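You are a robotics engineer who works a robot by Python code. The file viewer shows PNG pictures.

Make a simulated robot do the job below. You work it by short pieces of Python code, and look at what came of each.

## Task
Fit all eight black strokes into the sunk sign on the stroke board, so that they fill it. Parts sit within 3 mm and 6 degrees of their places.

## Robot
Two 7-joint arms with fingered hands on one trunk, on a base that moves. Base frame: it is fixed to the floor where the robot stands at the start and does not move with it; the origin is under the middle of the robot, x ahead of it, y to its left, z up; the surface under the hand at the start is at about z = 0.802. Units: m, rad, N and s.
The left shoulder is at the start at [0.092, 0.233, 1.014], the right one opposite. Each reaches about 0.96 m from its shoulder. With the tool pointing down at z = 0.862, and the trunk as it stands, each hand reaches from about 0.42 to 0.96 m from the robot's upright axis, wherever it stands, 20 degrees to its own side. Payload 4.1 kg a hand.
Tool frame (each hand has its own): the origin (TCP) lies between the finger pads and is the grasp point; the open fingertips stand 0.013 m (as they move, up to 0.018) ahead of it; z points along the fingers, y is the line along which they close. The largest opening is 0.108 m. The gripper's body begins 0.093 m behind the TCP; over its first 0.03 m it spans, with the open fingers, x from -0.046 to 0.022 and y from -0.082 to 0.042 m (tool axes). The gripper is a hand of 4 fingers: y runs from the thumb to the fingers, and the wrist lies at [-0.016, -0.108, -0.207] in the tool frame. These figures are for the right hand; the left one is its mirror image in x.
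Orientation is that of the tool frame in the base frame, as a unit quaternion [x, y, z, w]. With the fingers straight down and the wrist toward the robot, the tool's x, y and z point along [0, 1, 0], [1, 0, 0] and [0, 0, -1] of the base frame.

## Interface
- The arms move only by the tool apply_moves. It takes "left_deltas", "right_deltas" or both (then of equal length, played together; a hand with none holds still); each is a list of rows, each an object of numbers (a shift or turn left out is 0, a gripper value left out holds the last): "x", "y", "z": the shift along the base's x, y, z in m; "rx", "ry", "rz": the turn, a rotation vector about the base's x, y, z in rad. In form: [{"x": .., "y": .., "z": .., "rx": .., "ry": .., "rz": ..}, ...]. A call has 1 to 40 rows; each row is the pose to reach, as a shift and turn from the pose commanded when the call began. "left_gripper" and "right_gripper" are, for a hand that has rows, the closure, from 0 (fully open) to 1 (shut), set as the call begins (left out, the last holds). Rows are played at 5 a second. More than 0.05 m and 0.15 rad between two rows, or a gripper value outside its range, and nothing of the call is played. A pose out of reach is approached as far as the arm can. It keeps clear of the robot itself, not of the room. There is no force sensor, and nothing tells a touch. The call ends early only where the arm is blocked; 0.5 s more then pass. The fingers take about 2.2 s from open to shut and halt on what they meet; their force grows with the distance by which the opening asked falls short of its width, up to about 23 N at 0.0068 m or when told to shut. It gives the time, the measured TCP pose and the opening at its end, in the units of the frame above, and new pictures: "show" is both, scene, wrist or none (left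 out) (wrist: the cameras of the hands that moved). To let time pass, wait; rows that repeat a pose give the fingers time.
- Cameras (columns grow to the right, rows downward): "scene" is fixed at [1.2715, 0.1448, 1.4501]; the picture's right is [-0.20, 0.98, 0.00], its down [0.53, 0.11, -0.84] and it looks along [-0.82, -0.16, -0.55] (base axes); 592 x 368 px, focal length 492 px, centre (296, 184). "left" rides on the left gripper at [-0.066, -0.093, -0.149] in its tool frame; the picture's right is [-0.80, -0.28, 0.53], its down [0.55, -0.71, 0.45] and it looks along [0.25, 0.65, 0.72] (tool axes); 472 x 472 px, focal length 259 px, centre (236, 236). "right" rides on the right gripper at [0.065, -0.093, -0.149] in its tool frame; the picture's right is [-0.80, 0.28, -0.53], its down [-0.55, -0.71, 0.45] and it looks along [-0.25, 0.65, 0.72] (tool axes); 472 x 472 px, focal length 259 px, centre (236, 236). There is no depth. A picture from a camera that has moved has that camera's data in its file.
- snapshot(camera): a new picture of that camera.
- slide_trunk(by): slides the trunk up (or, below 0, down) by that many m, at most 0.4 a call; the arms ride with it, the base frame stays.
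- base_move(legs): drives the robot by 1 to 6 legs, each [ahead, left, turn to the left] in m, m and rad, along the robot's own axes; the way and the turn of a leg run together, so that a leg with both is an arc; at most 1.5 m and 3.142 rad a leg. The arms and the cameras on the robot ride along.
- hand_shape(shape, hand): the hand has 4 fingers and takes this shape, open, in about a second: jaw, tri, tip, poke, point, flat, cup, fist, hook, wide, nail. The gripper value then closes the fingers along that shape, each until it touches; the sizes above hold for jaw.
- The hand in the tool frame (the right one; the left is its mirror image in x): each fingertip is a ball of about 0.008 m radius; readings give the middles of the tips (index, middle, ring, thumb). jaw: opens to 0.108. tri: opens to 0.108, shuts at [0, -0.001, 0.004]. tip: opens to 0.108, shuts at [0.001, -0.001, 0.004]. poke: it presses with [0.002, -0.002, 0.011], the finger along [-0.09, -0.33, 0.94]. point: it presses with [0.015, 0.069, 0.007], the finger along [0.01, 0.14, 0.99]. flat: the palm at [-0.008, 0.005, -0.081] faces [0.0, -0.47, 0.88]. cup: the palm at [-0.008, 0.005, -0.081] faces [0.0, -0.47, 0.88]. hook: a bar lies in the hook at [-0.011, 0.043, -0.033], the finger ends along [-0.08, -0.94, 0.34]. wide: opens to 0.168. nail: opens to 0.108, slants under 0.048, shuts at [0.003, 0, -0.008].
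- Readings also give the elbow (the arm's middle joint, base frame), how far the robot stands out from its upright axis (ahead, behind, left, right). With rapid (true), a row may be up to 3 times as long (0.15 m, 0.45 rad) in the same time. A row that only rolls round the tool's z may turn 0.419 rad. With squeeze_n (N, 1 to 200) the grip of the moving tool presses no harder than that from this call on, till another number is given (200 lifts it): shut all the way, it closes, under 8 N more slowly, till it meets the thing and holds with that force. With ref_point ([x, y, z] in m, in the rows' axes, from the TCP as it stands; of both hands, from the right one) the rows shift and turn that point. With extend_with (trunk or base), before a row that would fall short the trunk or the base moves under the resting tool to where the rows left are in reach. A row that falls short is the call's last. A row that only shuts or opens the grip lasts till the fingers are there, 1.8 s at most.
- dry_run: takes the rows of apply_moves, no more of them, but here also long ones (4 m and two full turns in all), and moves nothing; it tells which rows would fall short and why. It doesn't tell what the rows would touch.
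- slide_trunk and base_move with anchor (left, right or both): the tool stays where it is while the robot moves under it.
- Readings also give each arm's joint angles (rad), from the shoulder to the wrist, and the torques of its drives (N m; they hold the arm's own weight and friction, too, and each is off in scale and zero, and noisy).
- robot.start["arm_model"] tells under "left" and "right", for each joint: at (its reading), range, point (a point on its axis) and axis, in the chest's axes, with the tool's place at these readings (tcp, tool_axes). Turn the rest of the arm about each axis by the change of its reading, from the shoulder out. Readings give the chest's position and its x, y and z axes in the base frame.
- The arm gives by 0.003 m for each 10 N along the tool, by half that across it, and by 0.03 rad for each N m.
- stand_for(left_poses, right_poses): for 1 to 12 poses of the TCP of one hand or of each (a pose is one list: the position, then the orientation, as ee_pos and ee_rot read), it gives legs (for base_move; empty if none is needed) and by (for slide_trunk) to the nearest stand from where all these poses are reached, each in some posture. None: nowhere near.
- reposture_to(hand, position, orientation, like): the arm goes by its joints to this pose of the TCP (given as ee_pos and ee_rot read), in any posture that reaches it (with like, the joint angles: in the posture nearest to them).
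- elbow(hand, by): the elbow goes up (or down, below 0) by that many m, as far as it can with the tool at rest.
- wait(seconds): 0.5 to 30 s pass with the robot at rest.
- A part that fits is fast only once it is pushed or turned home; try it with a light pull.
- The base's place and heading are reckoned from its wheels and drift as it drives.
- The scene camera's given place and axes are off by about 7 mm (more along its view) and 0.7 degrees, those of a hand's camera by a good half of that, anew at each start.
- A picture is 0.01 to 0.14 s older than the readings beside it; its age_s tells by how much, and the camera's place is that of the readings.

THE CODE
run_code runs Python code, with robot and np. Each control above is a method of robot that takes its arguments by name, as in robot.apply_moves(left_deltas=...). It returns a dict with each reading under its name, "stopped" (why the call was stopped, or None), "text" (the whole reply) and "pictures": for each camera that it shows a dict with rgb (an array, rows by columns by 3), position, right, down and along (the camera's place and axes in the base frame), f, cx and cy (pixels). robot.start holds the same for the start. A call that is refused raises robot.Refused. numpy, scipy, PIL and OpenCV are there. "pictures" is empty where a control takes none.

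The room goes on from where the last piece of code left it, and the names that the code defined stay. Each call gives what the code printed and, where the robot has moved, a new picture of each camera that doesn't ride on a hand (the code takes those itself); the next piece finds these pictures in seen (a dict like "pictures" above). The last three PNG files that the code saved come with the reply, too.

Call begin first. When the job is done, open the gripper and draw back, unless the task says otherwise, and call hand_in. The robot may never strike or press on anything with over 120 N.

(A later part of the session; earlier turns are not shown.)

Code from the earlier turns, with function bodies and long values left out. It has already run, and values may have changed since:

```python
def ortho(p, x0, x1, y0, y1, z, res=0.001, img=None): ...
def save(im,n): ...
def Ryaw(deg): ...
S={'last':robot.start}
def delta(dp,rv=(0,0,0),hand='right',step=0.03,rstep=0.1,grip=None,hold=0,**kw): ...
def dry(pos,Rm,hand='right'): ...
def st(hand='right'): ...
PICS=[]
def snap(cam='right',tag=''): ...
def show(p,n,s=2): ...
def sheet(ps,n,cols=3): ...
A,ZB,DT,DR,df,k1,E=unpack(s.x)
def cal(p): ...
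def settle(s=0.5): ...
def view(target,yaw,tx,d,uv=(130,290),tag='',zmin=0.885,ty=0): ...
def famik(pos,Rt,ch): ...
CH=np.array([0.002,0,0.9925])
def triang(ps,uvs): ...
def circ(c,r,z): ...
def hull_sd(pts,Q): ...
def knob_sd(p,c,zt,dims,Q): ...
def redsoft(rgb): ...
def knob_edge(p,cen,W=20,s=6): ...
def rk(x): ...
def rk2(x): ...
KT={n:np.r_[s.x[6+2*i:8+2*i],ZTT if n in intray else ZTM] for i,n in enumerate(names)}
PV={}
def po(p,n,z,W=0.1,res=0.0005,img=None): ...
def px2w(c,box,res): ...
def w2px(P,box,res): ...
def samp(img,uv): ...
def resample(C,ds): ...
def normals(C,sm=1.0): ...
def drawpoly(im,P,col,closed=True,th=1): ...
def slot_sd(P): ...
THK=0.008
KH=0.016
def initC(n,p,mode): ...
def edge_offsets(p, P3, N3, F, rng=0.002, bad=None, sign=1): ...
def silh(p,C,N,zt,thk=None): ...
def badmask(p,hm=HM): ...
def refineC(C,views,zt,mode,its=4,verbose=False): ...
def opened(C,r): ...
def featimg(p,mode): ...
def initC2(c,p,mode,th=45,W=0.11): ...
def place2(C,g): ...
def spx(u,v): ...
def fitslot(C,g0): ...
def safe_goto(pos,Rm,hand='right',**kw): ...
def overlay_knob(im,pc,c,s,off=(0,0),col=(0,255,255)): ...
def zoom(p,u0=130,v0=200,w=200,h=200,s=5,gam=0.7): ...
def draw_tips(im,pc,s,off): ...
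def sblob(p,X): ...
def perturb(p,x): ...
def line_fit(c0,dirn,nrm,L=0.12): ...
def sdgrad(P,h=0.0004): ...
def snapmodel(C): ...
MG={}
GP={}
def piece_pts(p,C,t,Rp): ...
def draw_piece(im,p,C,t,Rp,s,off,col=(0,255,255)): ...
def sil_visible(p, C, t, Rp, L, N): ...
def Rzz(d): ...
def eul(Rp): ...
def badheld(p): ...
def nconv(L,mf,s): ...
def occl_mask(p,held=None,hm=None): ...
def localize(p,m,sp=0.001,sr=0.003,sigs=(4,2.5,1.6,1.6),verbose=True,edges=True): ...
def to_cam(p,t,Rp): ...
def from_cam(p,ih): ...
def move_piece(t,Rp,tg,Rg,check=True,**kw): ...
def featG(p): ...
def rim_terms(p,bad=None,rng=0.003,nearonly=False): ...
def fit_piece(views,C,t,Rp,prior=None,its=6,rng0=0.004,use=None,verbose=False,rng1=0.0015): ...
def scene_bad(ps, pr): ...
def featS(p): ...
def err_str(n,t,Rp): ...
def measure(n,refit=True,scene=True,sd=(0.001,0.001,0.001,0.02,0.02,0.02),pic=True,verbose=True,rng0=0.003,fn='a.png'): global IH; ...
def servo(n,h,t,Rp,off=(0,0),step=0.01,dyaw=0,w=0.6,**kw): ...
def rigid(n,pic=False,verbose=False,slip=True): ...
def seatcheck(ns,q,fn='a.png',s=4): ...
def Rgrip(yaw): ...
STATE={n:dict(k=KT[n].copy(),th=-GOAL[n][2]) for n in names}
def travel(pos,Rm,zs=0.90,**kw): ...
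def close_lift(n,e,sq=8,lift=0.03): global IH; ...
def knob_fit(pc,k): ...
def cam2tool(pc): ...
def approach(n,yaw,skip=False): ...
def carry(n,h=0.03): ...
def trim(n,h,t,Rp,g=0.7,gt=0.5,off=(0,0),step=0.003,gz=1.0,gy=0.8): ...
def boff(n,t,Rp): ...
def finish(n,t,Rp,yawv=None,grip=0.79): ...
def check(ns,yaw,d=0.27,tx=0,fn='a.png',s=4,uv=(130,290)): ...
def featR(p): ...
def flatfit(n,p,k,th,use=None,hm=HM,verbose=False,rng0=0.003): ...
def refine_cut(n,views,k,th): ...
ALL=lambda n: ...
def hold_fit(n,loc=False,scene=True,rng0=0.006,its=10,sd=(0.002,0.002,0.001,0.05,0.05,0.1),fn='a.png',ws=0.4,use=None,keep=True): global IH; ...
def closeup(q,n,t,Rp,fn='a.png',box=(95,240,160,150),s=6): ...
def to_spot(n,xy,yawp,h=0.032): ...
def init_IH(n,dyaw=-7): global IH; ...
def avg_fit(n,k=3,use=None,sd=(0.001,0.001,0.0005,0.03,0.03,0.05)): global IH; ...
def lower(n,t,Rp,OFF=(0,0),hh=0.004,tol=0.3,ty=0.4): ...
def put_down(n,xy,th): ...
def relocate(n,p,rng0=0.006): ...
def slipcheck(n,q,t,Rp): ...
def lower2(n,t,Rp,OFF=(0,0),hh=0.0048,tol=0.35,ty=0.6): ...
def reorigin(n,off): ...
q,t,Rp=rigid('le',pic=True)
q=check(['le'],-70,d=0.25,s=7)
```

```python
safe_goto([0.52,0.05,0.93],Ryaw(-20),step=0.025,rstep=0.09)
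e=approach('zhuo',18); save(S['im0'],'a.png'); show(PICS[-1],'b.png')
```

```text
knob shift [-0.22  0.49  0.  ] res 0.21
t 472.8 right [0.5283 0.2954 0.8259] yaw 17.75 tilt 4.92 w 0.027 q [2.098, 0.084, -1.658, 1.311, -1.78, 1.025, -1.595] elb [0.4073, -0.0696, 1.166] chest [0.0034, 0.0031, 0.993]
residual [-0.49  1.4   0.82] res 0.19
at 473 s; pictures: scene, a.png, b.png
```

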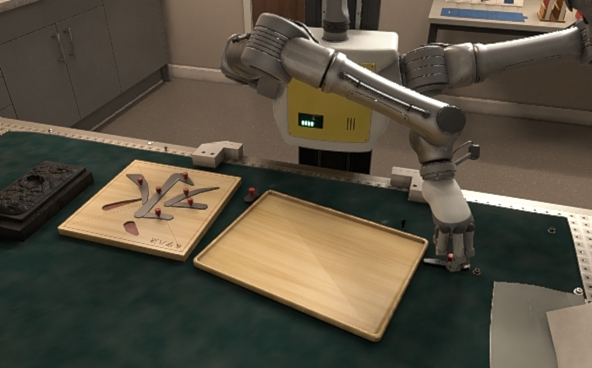

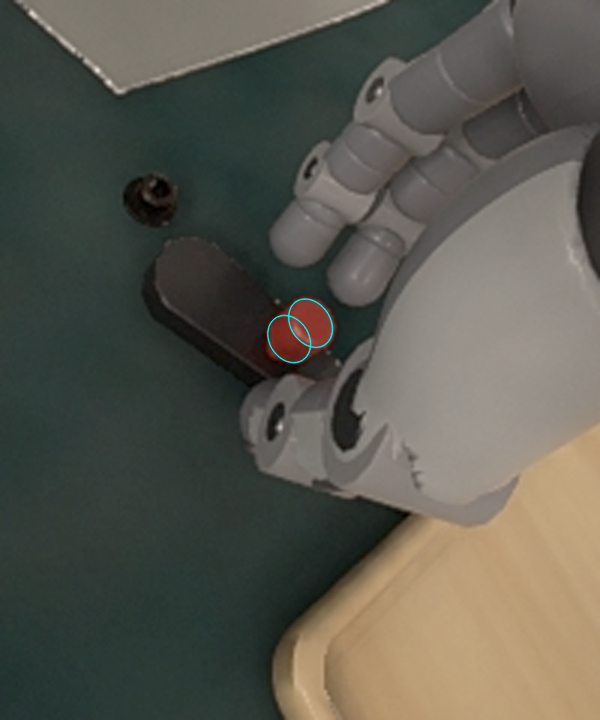

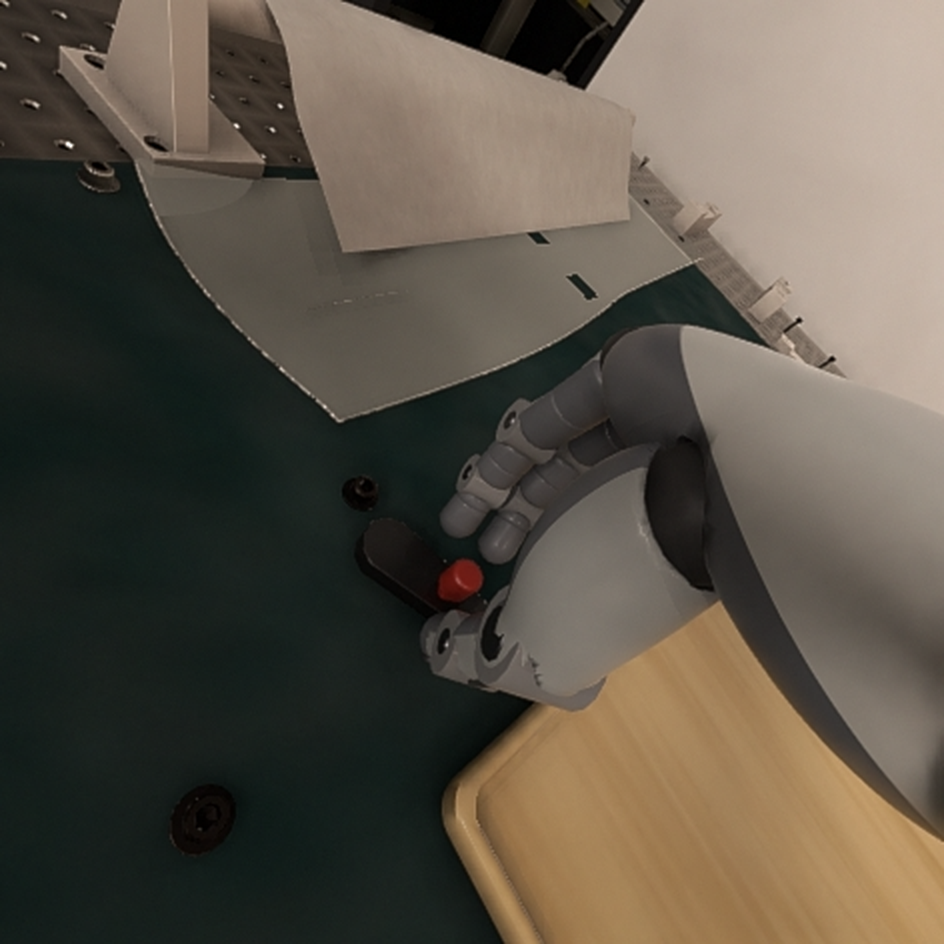

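```python
delta(e*0.8+[0,0.0005,0])
delta([0,0,0],grip=1.0,squeeze_n=8,hold=3); settle()
p1=cal(snap('right','closed')); IH=to_cam(p1,S['k3']-[0,0,KH],Rzz(STATE['zhuo']['th']))
delta([0.0005,0.002,0.003],step=0.001); delta([0,0,0.028],step=0.005); settle(); st(); print(S['last']['right_fingertips'])
p2=snap('right'); sheet([S['im0'],zoom(p1,130,180,200,240,3),zoom(p2,130,180,200,240,3)],'b.png')
init_IH('zhuo',-5)
put_down('zhuo',np.array([0.52,-0.02]),25)
vs=[cal(view(STATE['zhuo']['k']-[0,0,0.02],y,tx,0.25,tag='zh2')) for y,tx in [(-100,0),(-55,12),(-5,0)]]
for p in vs: t,Rp=relocate('zhuo',p)
C,tl=refine_cut('zhuo',vs,STATE['zhuo']['k'],STATE['zhuo']['th']); sheet(tl,'a.png')
```

```text
t 480.4 right [0.5295 0.3008 0.8585] yaw 17.75 tilt 4.92 w 0.0041 q [2.128, 0.105, -1.621, 1.288, -1.733, 1.052, -1.653] elb [0.4034, -0.0722, 1.1777] chest [0.0034, 0.0031, 0.993]
[[0.0099, 0.0059, 0.0038], [-0.0091, 0.0094, 0.0035], [-0.0272, -0.0054, -0.0702], [0.0016, -0.011, 0.0033]]
  fit n [67] mad 0.04 mm grow [0.] sd mm [0.21 0.23 0.29] deg [1.04 1.03 0.68]
  wrist: bottom off mm [ 37.74 391.34]  height 3.14  eul [ 0.71  0.24 30.59]
  change mm [ 0.86  1.   -0.07] deg [0.49 0.36 5.82]  knob in tool [ 0.4 -0.3  2.8] up [-0.0117  0.0664 -0.9977] yaw rel 131.43
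t 493.8 right [ 0.5192 -0.0205  0.8322] yaw -100.91 tilt 3.59 w 0.0043 q [2.091, 0.374, -2.018, 1.415, -1.007, 1.719, -0.269] elb [0.4292, -0.1752, 1.1957] chest [0.0037, 0.0012, 0.9919]
{'k': array([ 0.5209, -0.0199,  0.8337]), 'th': np.float64(30.571771565267177)}
t 499.5 right [ 0.4631 -0.0158  0.8991] yaw -100.21 tilt 0.47 w 0.0147 q [2.22, 0.48, -1.93, 1.621, -0.935, 1.714, -0.155] elb [0.3965, -0.1985, 1.2531] chest [0.0034, 0.0024, 0.993]
t 502.6 right [ 0.4856 -0.0711  0.8951] yaw -54.88 tilt 12.56 w 0.0147 q [2.145, 0.827, -1.808, 1.916, -1.333, 1.47, -0.819] elb [0.3836, -0.331, 1.2473] chest [0.0033, 0.0009, 0.9938]
t 505.5 right [ 0.5219 -0.0775  0.8972] yaw -5.03 tilt 0.11 w 0.0147 q [2.138, 0.963, -1.77, 2.08, -1.737, 1.201, -1.454] elb [0.3626, -0.3821, 1.2484] chest [0.0033, 0.0001, 0.9925]
  fit n [231] mad 0.03 mm grow [0.11] sd mm [0.13 0.08 0.1 ] deg [0.01 0.01 0.11]
  model origin [ 0.5208 -0.0207  0.8177] knob-origin (piece frame) [-2.02 -0.07] th 29.258364332259436
  fit n [242] mad 0.04 mm grow [0.08] sd mm [0.15 0.08 0.1 ] deg [0.01 0.01 0.1 ]
  model origin [ 0.5207 -0.0202  0.8177] knob-origin (piece frame) [-1.89 -0.33] th 29.35430056131981
  fit n [241] mad 0.07 mm grow [0.01] sd mm [0.15 0.08 0.1 ] deg [0.01 0.01 0.11]
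  model origin [ 0.5214 -0.0196  0.8177] knob-origin (piece frame) [-1.6  -0.12] th 29.290270203523377
  fit n [231] mad 0.03 mm grow [0.11] sd mm [0.13 0.08 0.1 ] deg [0.01 0.01 0.11]
  fit n [242] mad 0.04 mm grow [0.08] sd mm [0.15 0.08 0.1 ] deg [0.01 0.01 0.1 ]
  fit n [241] mad 0.07 mm grow [0.01] sd mm [0.15 0.08 0.1 ] deg [0.01 0.01 0.11]
    [ 0.5208 -0.0207  0.8177] [-0.     -0.     29.2577]
    [ 0.5207 -0.0202  0.8177] [-0.      0.     29.3548]
    [ 0.5214 -0.0196  0.8177] [ 0.     -0.     29.2904]
  cut change mm [0.2 0.1 0.1 0.3 0.4 0.4 0.3 0.1 0.1 0.3 0.2]
at 506 s; pictures: scene, b.png, a.png
```

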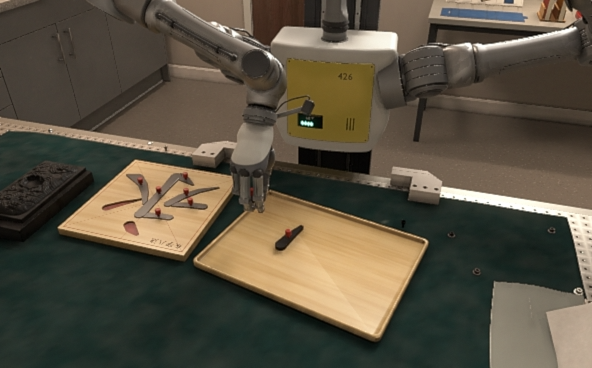

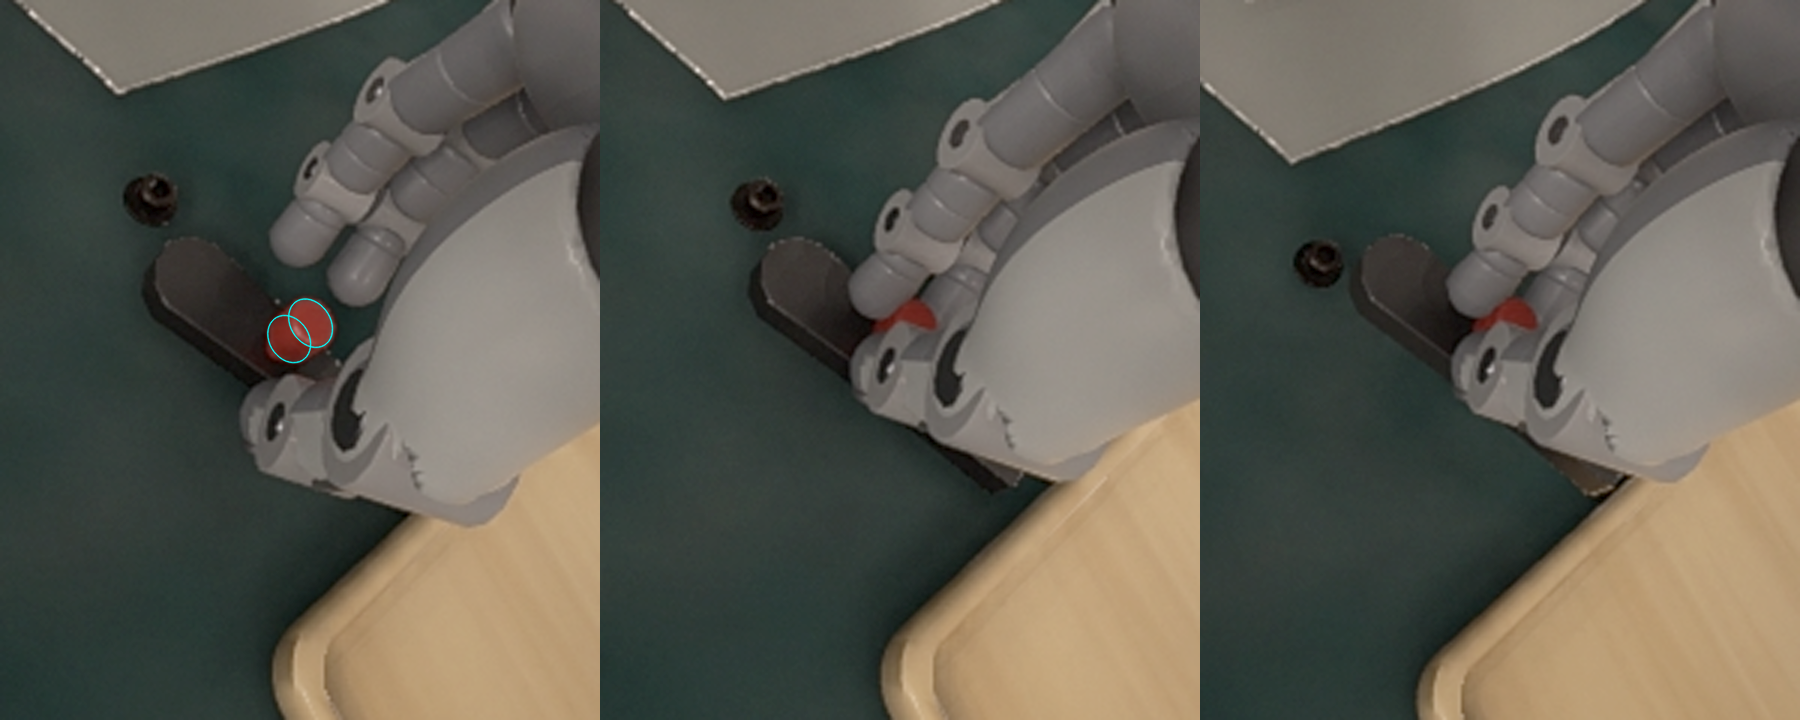

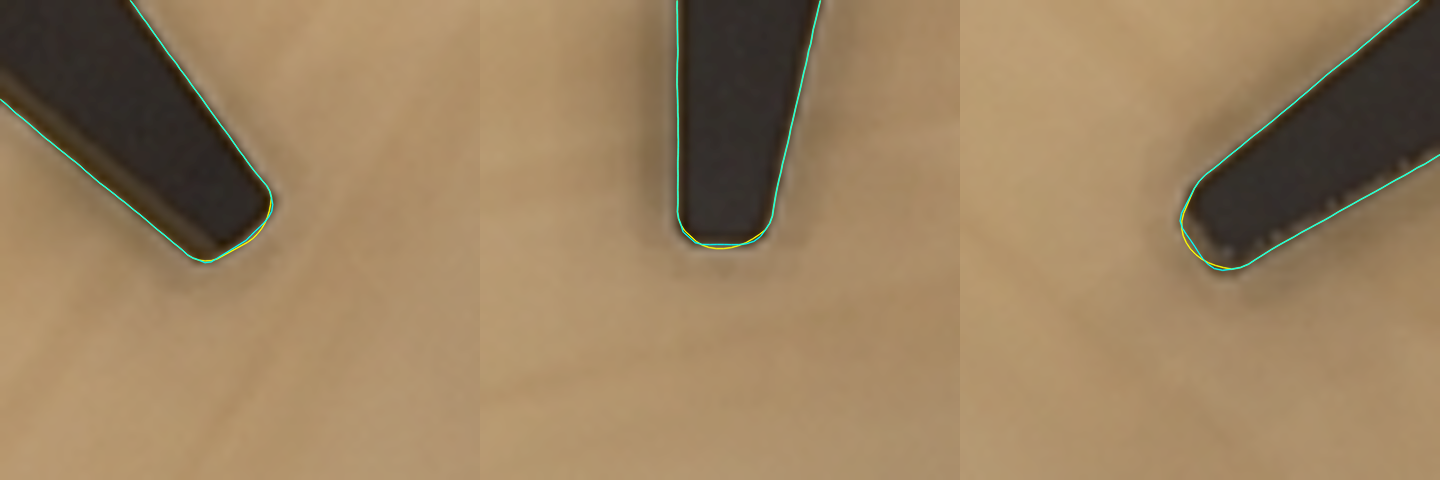

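```python
MG['zhuo']=C; reorigin('zhuo',(-1.85,-0.15))
for y in (-15,-25,-35): print(y,famik(np.r_[GP['zhuo'],0.838],Rgrip(y),CH))
e=approach('zhuo',0)
assert np.linalg.norm(e)<0.003
close_lift('zhuo',e); init_IH('zhuo',-5)
to_spot('zhuo',(0.555,-0.285),-25)
q,t,Rp=hold_fit('zhuo',loc=True,rng0=0.008,its=12,sd=(0.001,0.001,0.0005,0.04,0.04,0.2))
q,t,Rp=avg_fit('zhuo')
```

```text
-15 (0.35, array([-0.3175,  1.9784,  0.2981,  2.1633, -1.9068,  0.8961, -1.9789]))
-25 (0.35, array([-0.8019,  2.0184,  0.8041,  2.1633, -1.9788,  1.0508, -1.7496]))
-35 (0.25, array([ 0.7273,  1.7227, -0.5645,  2.2633, -2.0527,  1.4348, -1.6608]))
knob shift [-0.2   0.04  0.  ] res 0.35
t 511.2 right [ 0.5196 -0.0196  0.8317] yaw -0.08 tilt 4.77 w 0.0256 q [2.059, 0.752, -1.78, 2.112, -1.986, 1.183, -1.197] elb [0.4057, -0.313, 1.2203] chest [0.0029, 0.0024, 0.9954]
residual [0.67 0.15 0.17] res 0.26
t 516.2 right [ 0.5204 -0.019   0.863 ] yaw -0.08 tilt 4.77 w 0.0052 q [2.101, 0.792, -1.756, 2.098, -1.913, 1.183, -1.269] elb [0.3959, -0.3237, 1.2369] chest [0.0029, 0.0024, 0.9954]
[[0.009, 0.0058, 0.0046], [-0.0091, 0.009, 0.0036], [-0.0275, -0.0041, -0.0712], [0.0014, -0.0108, 0.0027]]
t 523.4 right [ 0.556  -0.2849  0.8744] yaw -49.36 tilt 3.67 w 0.0035 q [2.096, 1.199, -1.983, 2.018, -1.785, 1.47, -1.127] elb [0.3213, -0.4634, 1.2238] chest [0.0021, 0.0019, 0.9938]
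  fit n [126] mad 0.07 mm grow [-0.04] sd mm [0.2  0.48 0.49] deg [1.76 1.05 0.22]
  wrist: bottom off mm [ 73.75 124.33]  height 32.82  eul [ -0.5   -0.98 -25.15]
  fit n [126, 141] mad 0.07 mm grow [-0.04 -0.16] sd mm [0.17 0.22 0.32] deg [0.62 1.02 0.21]
  both:  bottom off mm [ 73.75 124.28]  height 32.84  eul [ -0.63  -1.06 -25.16]
  change mm [-0.26 -0.14  0.03] deg [-1.12 -0.61 -0.09]  knob in tool [-0.6  0.5  2.8] up [-0.0152  0.0381 -0.9992] yaw rel 24.18
  change mm [-0.06  0.03  0.02] deg [-0.08 -0.01 -0.08]  knob in tool [-0.6  0.4  2.7] up [-0.0144  0.0369 -0.9992] yaw rel 24.10
  change mm [-0.05  0.01  0.01] deg [-0.09 -0.05 -0.28]  knob in tool [-0.7  0.4  2.7] up [-0.0147  0.0364 -0.9992] yaw rel 23.91
  change mm [-0.07 -0.05  0.  ] deg [ 0.01 -0.03 -0.33]  knob in tool [-0.7  0.5  2.8] up [-0.0157  0.0379 -0.9992] yaw rel 23.85
at 526 s; pictures: scene, b.png, a.png
```

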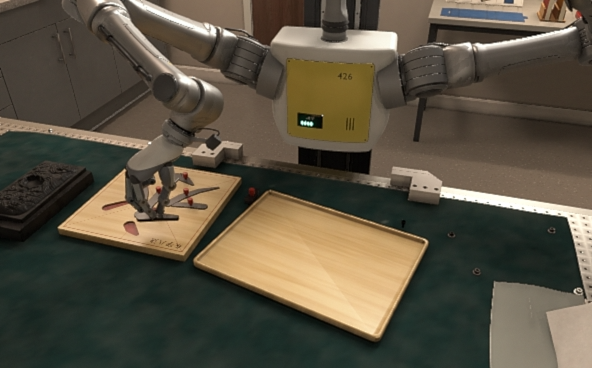

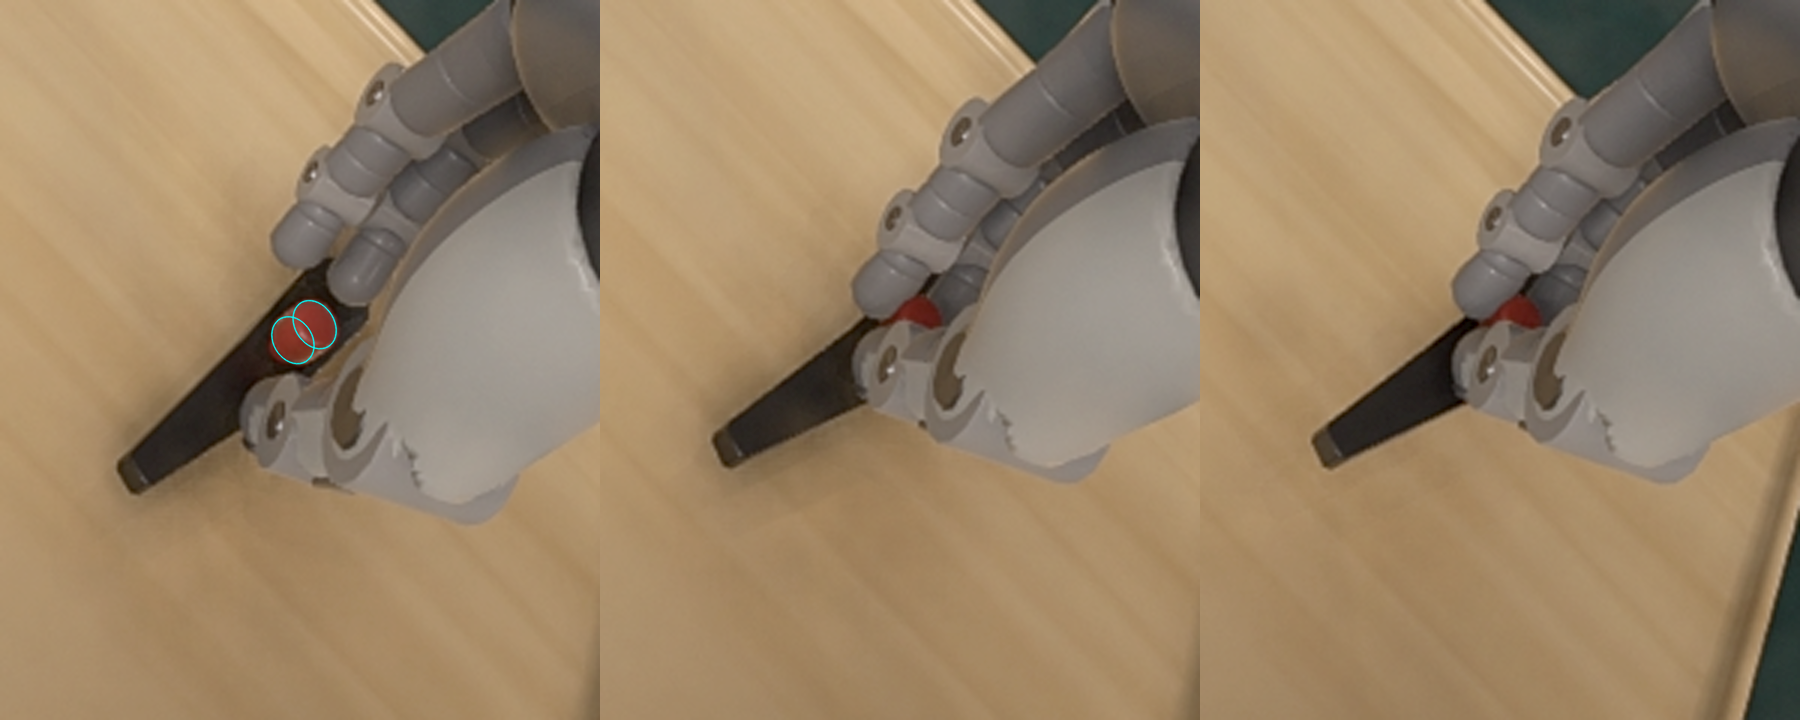

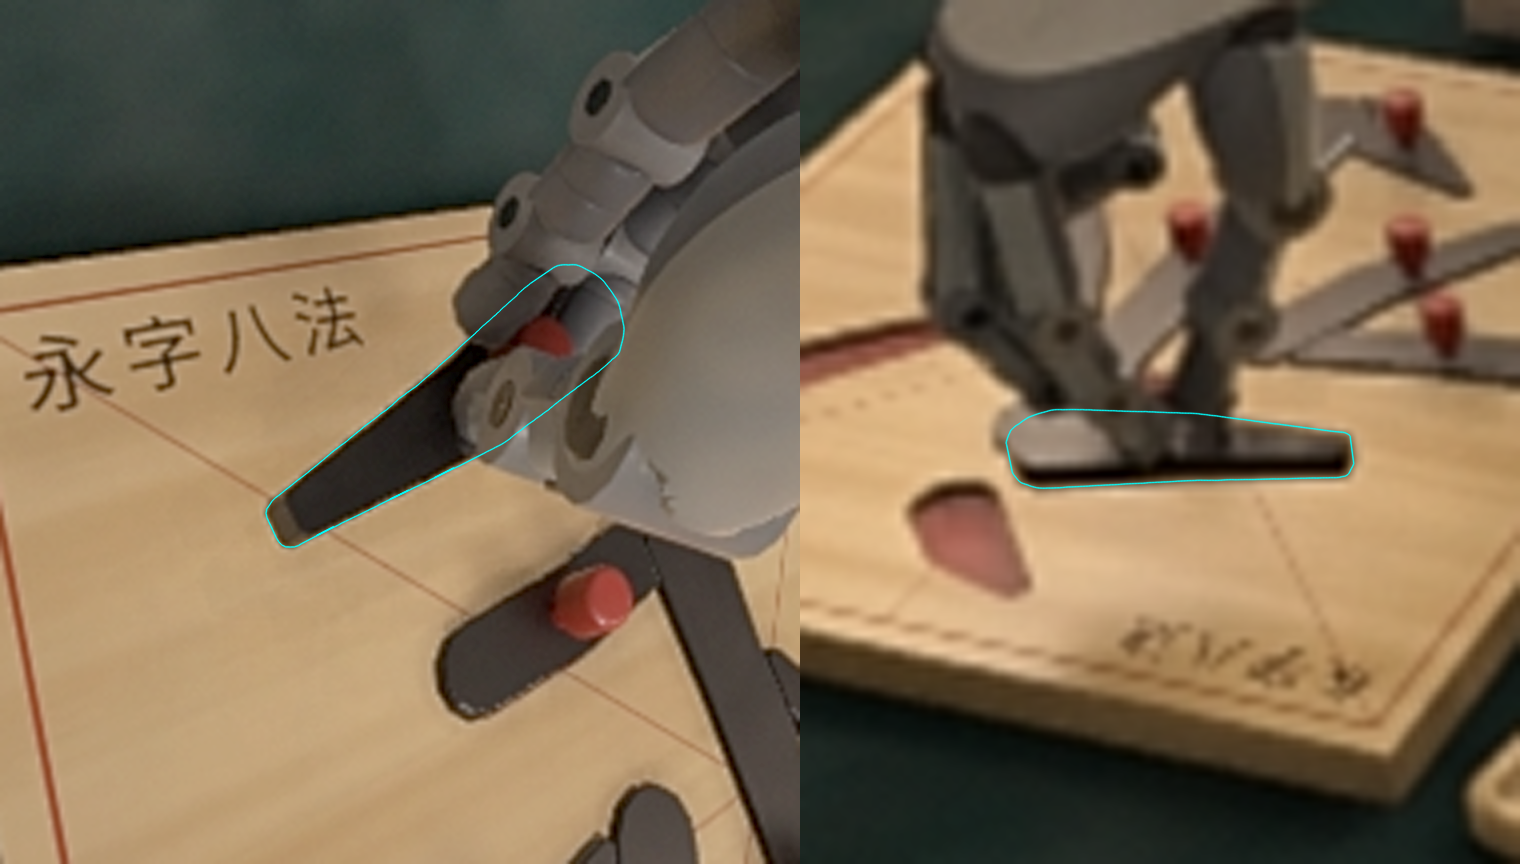

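```python
move_piece(t,Rp,np.r_[GP['zhuo'],ZB+0.033+THK],np.eye(3),step=0.015,rstep=0.06); settle(); st(); q,t,Rp=rigid('zhuo',verbose=True)
q,t,Rp=lower2('zhuo',t,Rp,OFF=(0.0001,-0.0001),ty=0.45); closeup(q,'zhuo',t,Rp,box=(140,240,130,120),s=7)
```

```text
t 529.2 right [ 0.4816 -0.4088  0.8741] yaw -24.18 tilt 2.36 w 0.0031 q [2.145, 1.852, -2.042, 2.224, -1.92, 1.189, -1.888] elb [0.1248, -0.5926, 1.1471] chest [0.0017, -0.0, 0.9938]
  loc [-0.25  0.03 -0.46] mm [-0.1  0.6 -0.2] mrad n 18281 rms 0.0141 corr 0.98 sd [0.12 0.16 0.1  0.59 0.5  0.41]
  rigid: bottom off mm [0.55 0.14]  height 32.72  eul [ 0.31 -0.17 -0.26]
  rigid: bottom off mm [0.55 0.14]  height 32.72  eul [ 0.31 -0.17 -0.26]
  far-edge offsets ['-', '1.42(4)', '-', '-']
  rigid: bottom off mm [ 0.53 -0.03]  height 9.89  eul [-0.2  -0.23  0.2 ]
  far-edge offsets ['-', '1.15(4)', '-', '-']
  rigid: bottom off mm [-0.11  0.08]  height 4.80  eul [-0.21 -0.23  0.2 ]
  far-edge offsets ['-', '0.78(4)', '-', '-']
t 533.4 right [ 0.4804 -0.4087  0.8451] yaw -23.67 tilt 2.56 w 0.003 q [2.082, 1.829, -2.061, 2.246, -1.995, 1.141, -1.826] elb [0.1327, -0.594, 1.1457] chest [0.0017, 0.0001, 0.9938]
at 533 s; pictures: scene, a.png
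```

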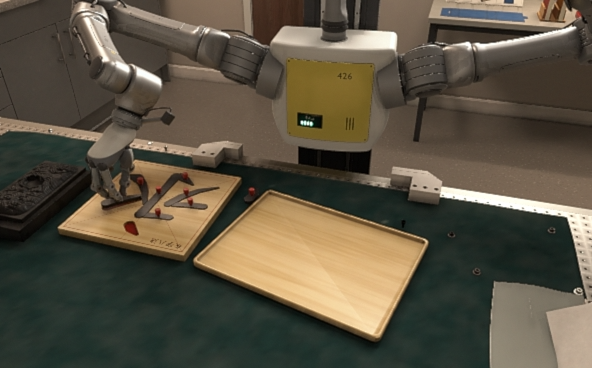

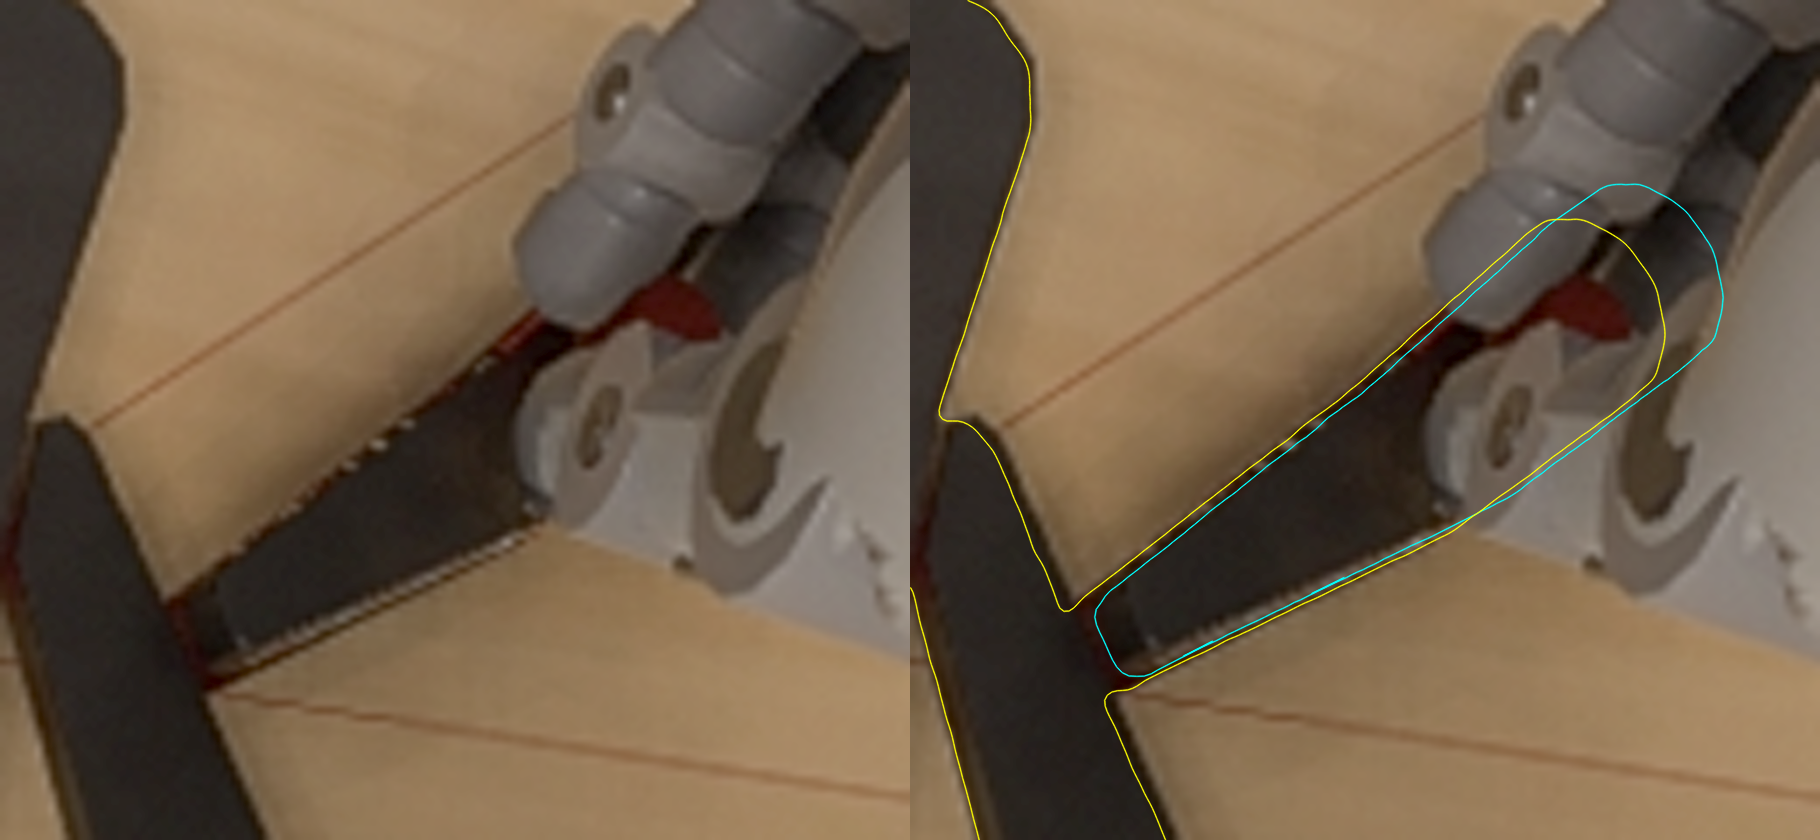

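```python
delta([0.0001,-0.0001,-0.0075],step=0.0012); settle(); q,t,Rp=rigid('zhuo',pic=True); closeup(q,'zhuo',t,Rp,'b.png',box=(140,240,130,120),s=7)
```

```text
rigid: bottom off mm [-0.34  0.22]  height -2.59  eul [-0.21 -0.22  0.2 ]
  far-edge offsets ['-', '0.69(4)', '-', '-']
at 536 s; pictures: scene, a.png, b.png
```

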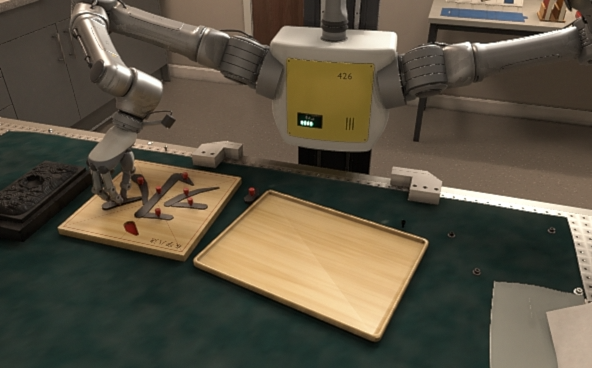

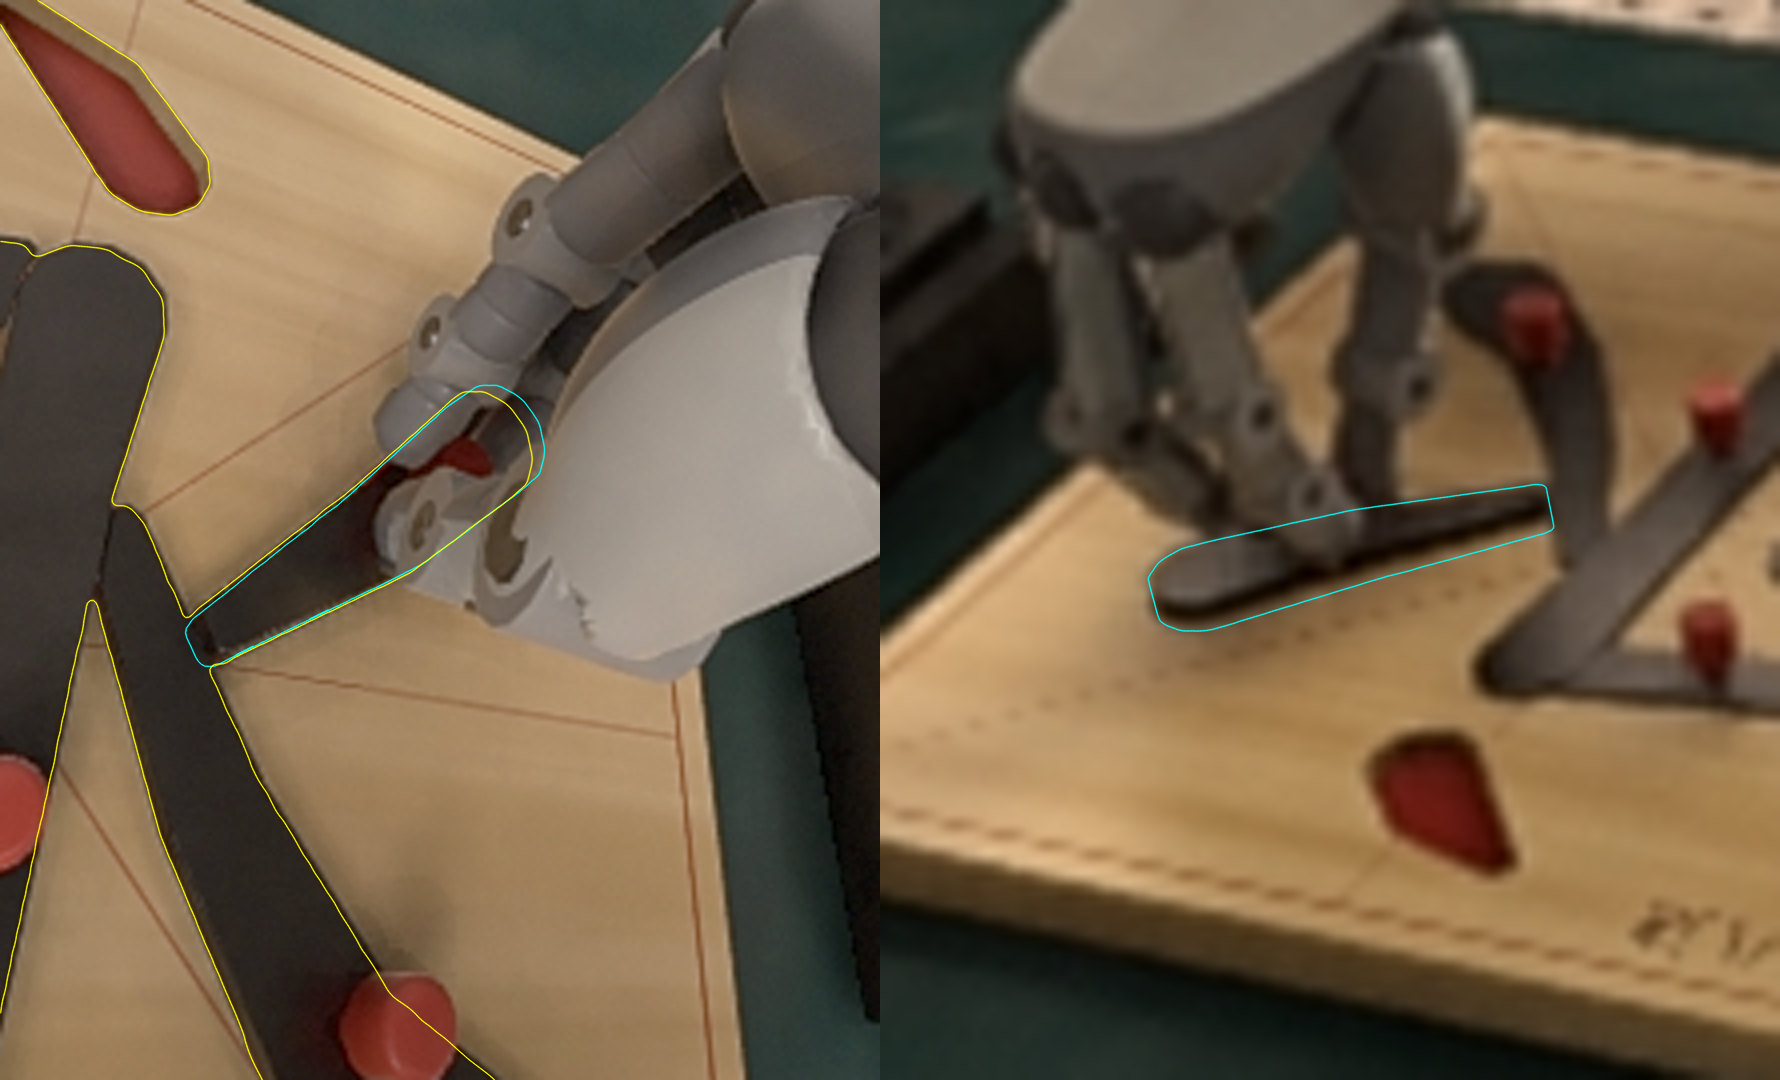

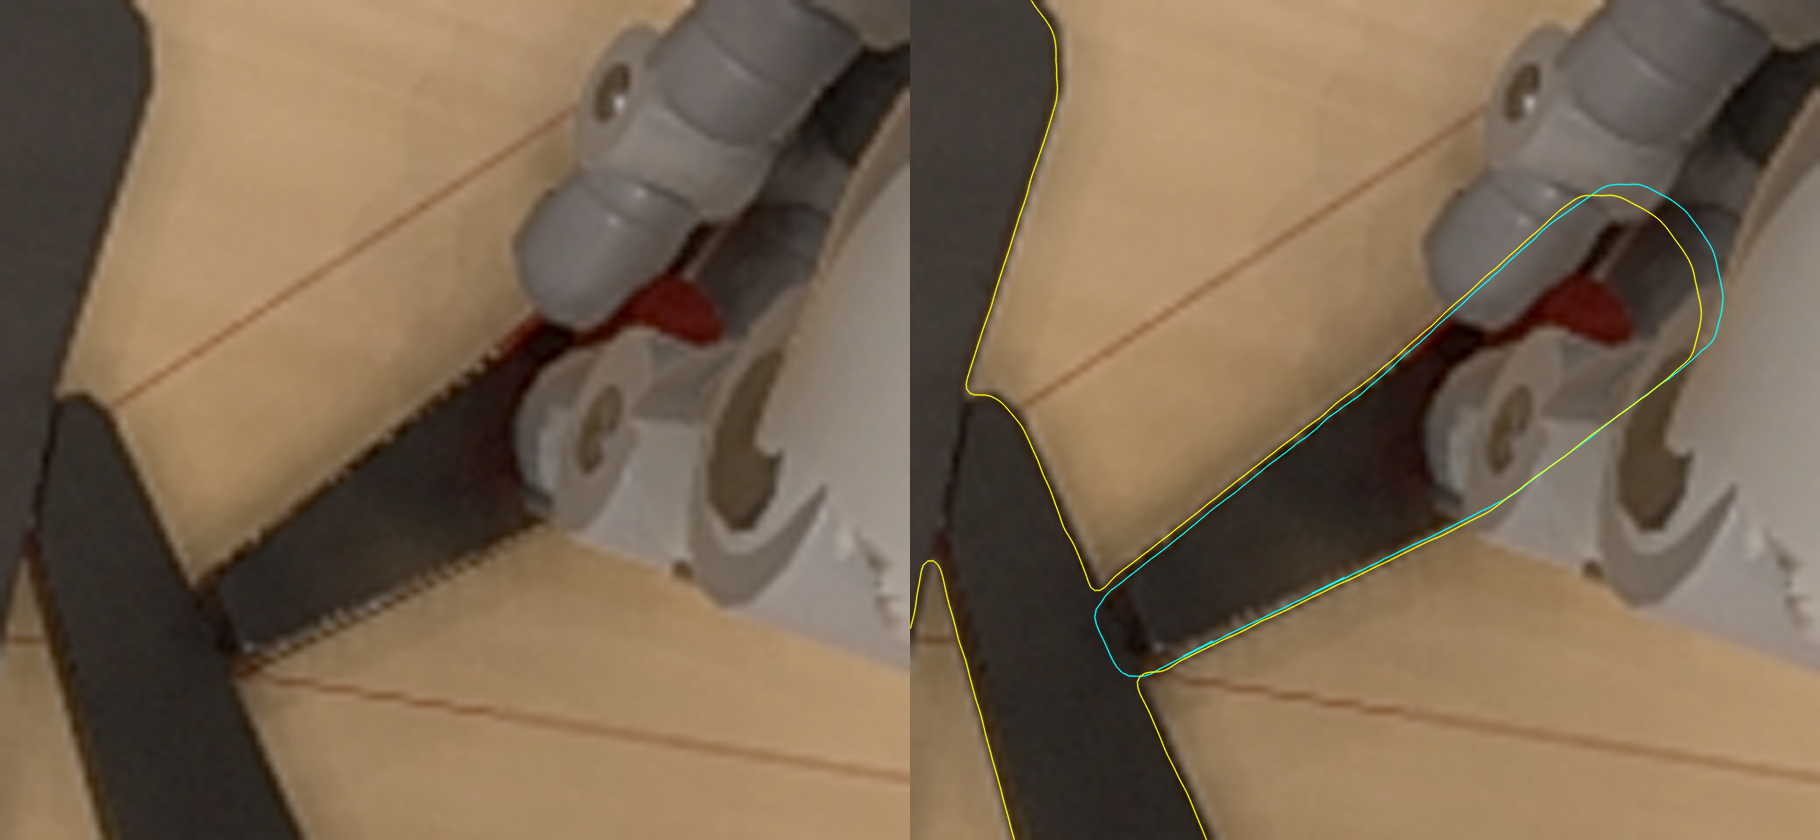

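```python
finish('zhuo',t,Rp)
q=check(['zhuo'],-55,d=0.26,s=7)
# tray rim next to the dot
vs=[p for p in PV['dot']]
c=KT['dot']; box=(c[0]-0.06,c[0]+0.06-1e-9,c[1]-0.07,c[1]+0.07-1e-9)
tl=[]
for z in (0.816,0.822):
    for p in vs[2:4]+vs[:1]:
        im=ortho(p,*box,z,0.00025); im=(255*(im/255.)**0.7).astype(np.uint8)
        for r_ in (0.01,0.02,0.03): drawpoly(im,w2px(circ(c,r_,0)[:,:2],box,0.00025),(0,255,255))
        tl.append(im)
sheet(tl,'b.png',3)
```

```text
rigid: bottom off mm [-0.65  0.39]  height -4.83  eul [-0.21 -0.21  0.21]
  far-edge offsets ['-', '0.34(4)', '-', '-']
t 545.2 right [ 0.4361 -0.4427  0.9156] yaw -55.09 tilt 0.26 w 0.0149 q [2.142, 1.869, -1.887, 2.22, -1.822, 1.628, -1.511] elb [0.1186, -0.5916, 1.1462] chest [0.0016, 0.0001, 0.9938]
  loc [-0.71  0.34 -0.05] mm [-0.5 -0.5 -0.3] mrad n 20977 rms 0.0132 corr 0.98 sd [0.14 0.21 0.09 0.79 0.42 0.26]
at 545 s; pictures: scene, a.png, b.png
```

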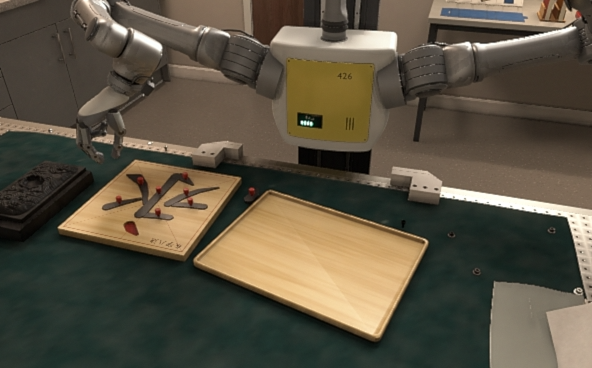

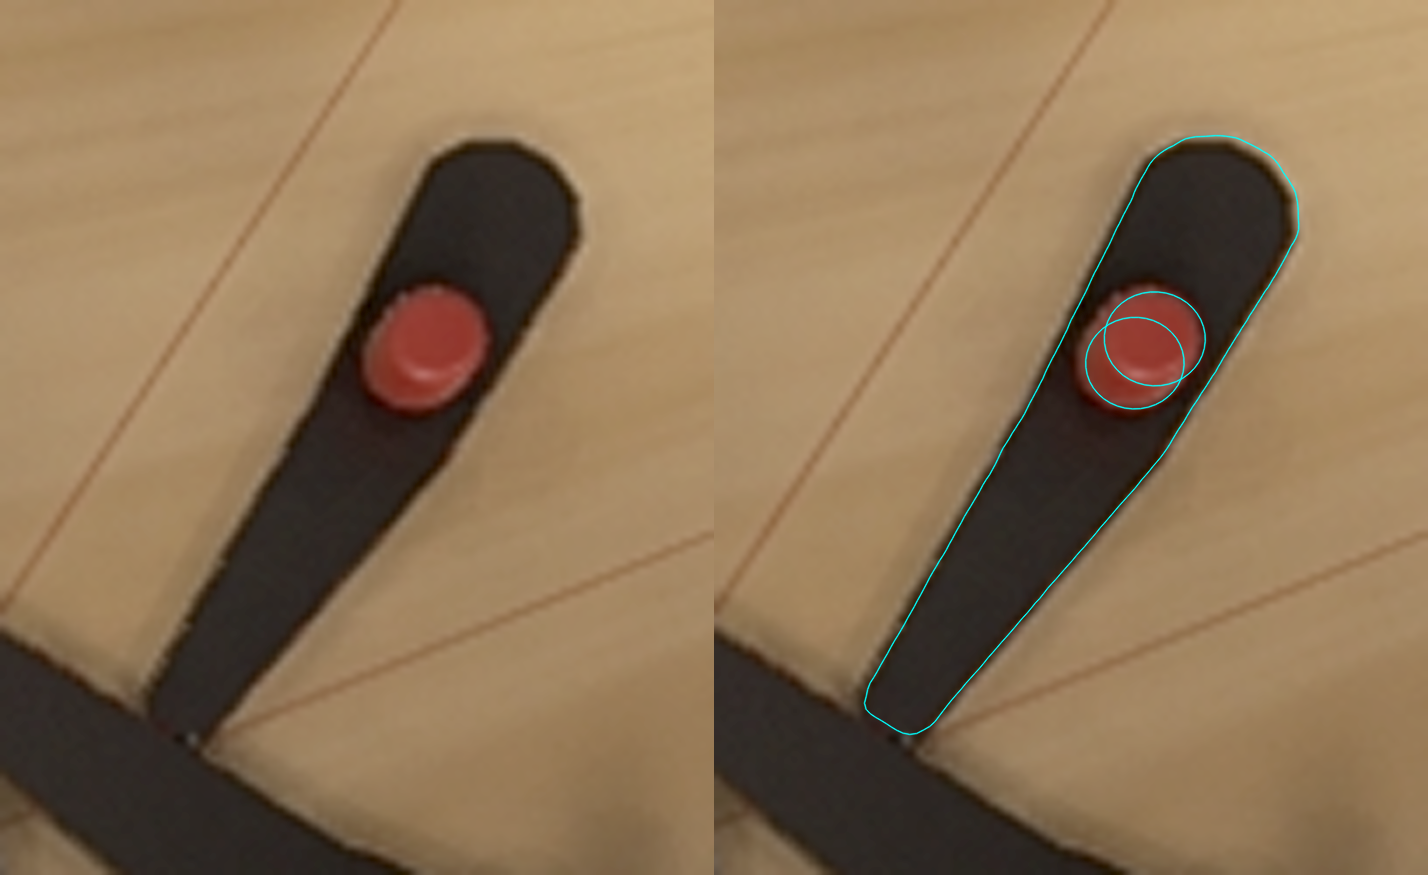

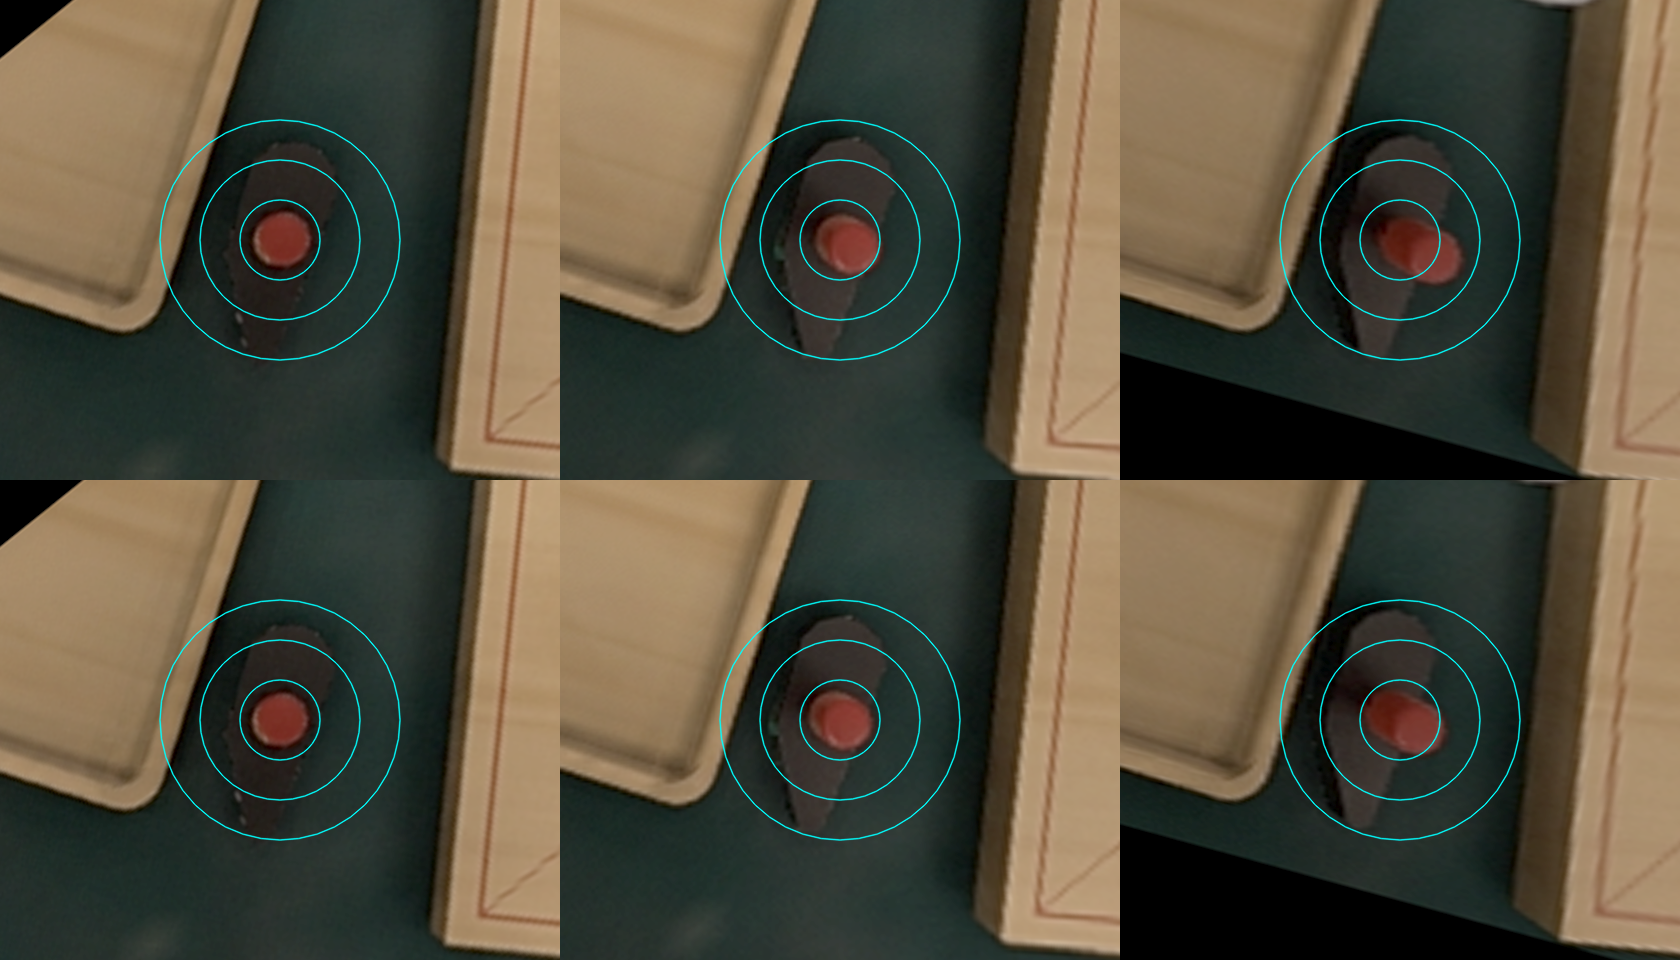

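```python
safe_goto([0.44,-0.22,0.93],Ryaw(-66),step=0.025,rstep=0.09)
print(dry(KT['dot'],Rgrip(-66))['text'][:200])
e=approach('dot',-66); save(S['im0'],'a.png')
```

```text
every row is in reach
right fingertips at the last pose, as now bent (base frame): [[0.398, -0.147, 0.825], [0.381, -0.154, 0.825], [0.351, -0.136, 0.886], [0.376, -0.12, 0.824]]
knob shift [0.2  0.78 0.  ] res 0.39
t 554.6 right [ 0.3836 -0.1356  0.826 ] yaw -65.74 tilt 4.93 w 0.0266 q [2.084, 0.658, -1.827, 2.29, -1.445, 1.646, -0.093] elb [0.4137, -0.278, 1.2216] chest [0.0025, 0.0019, 0.9934]
residual [-0.48  2.28  0.98] res 0.38
at 555 s; pictures: scene, a.png
```

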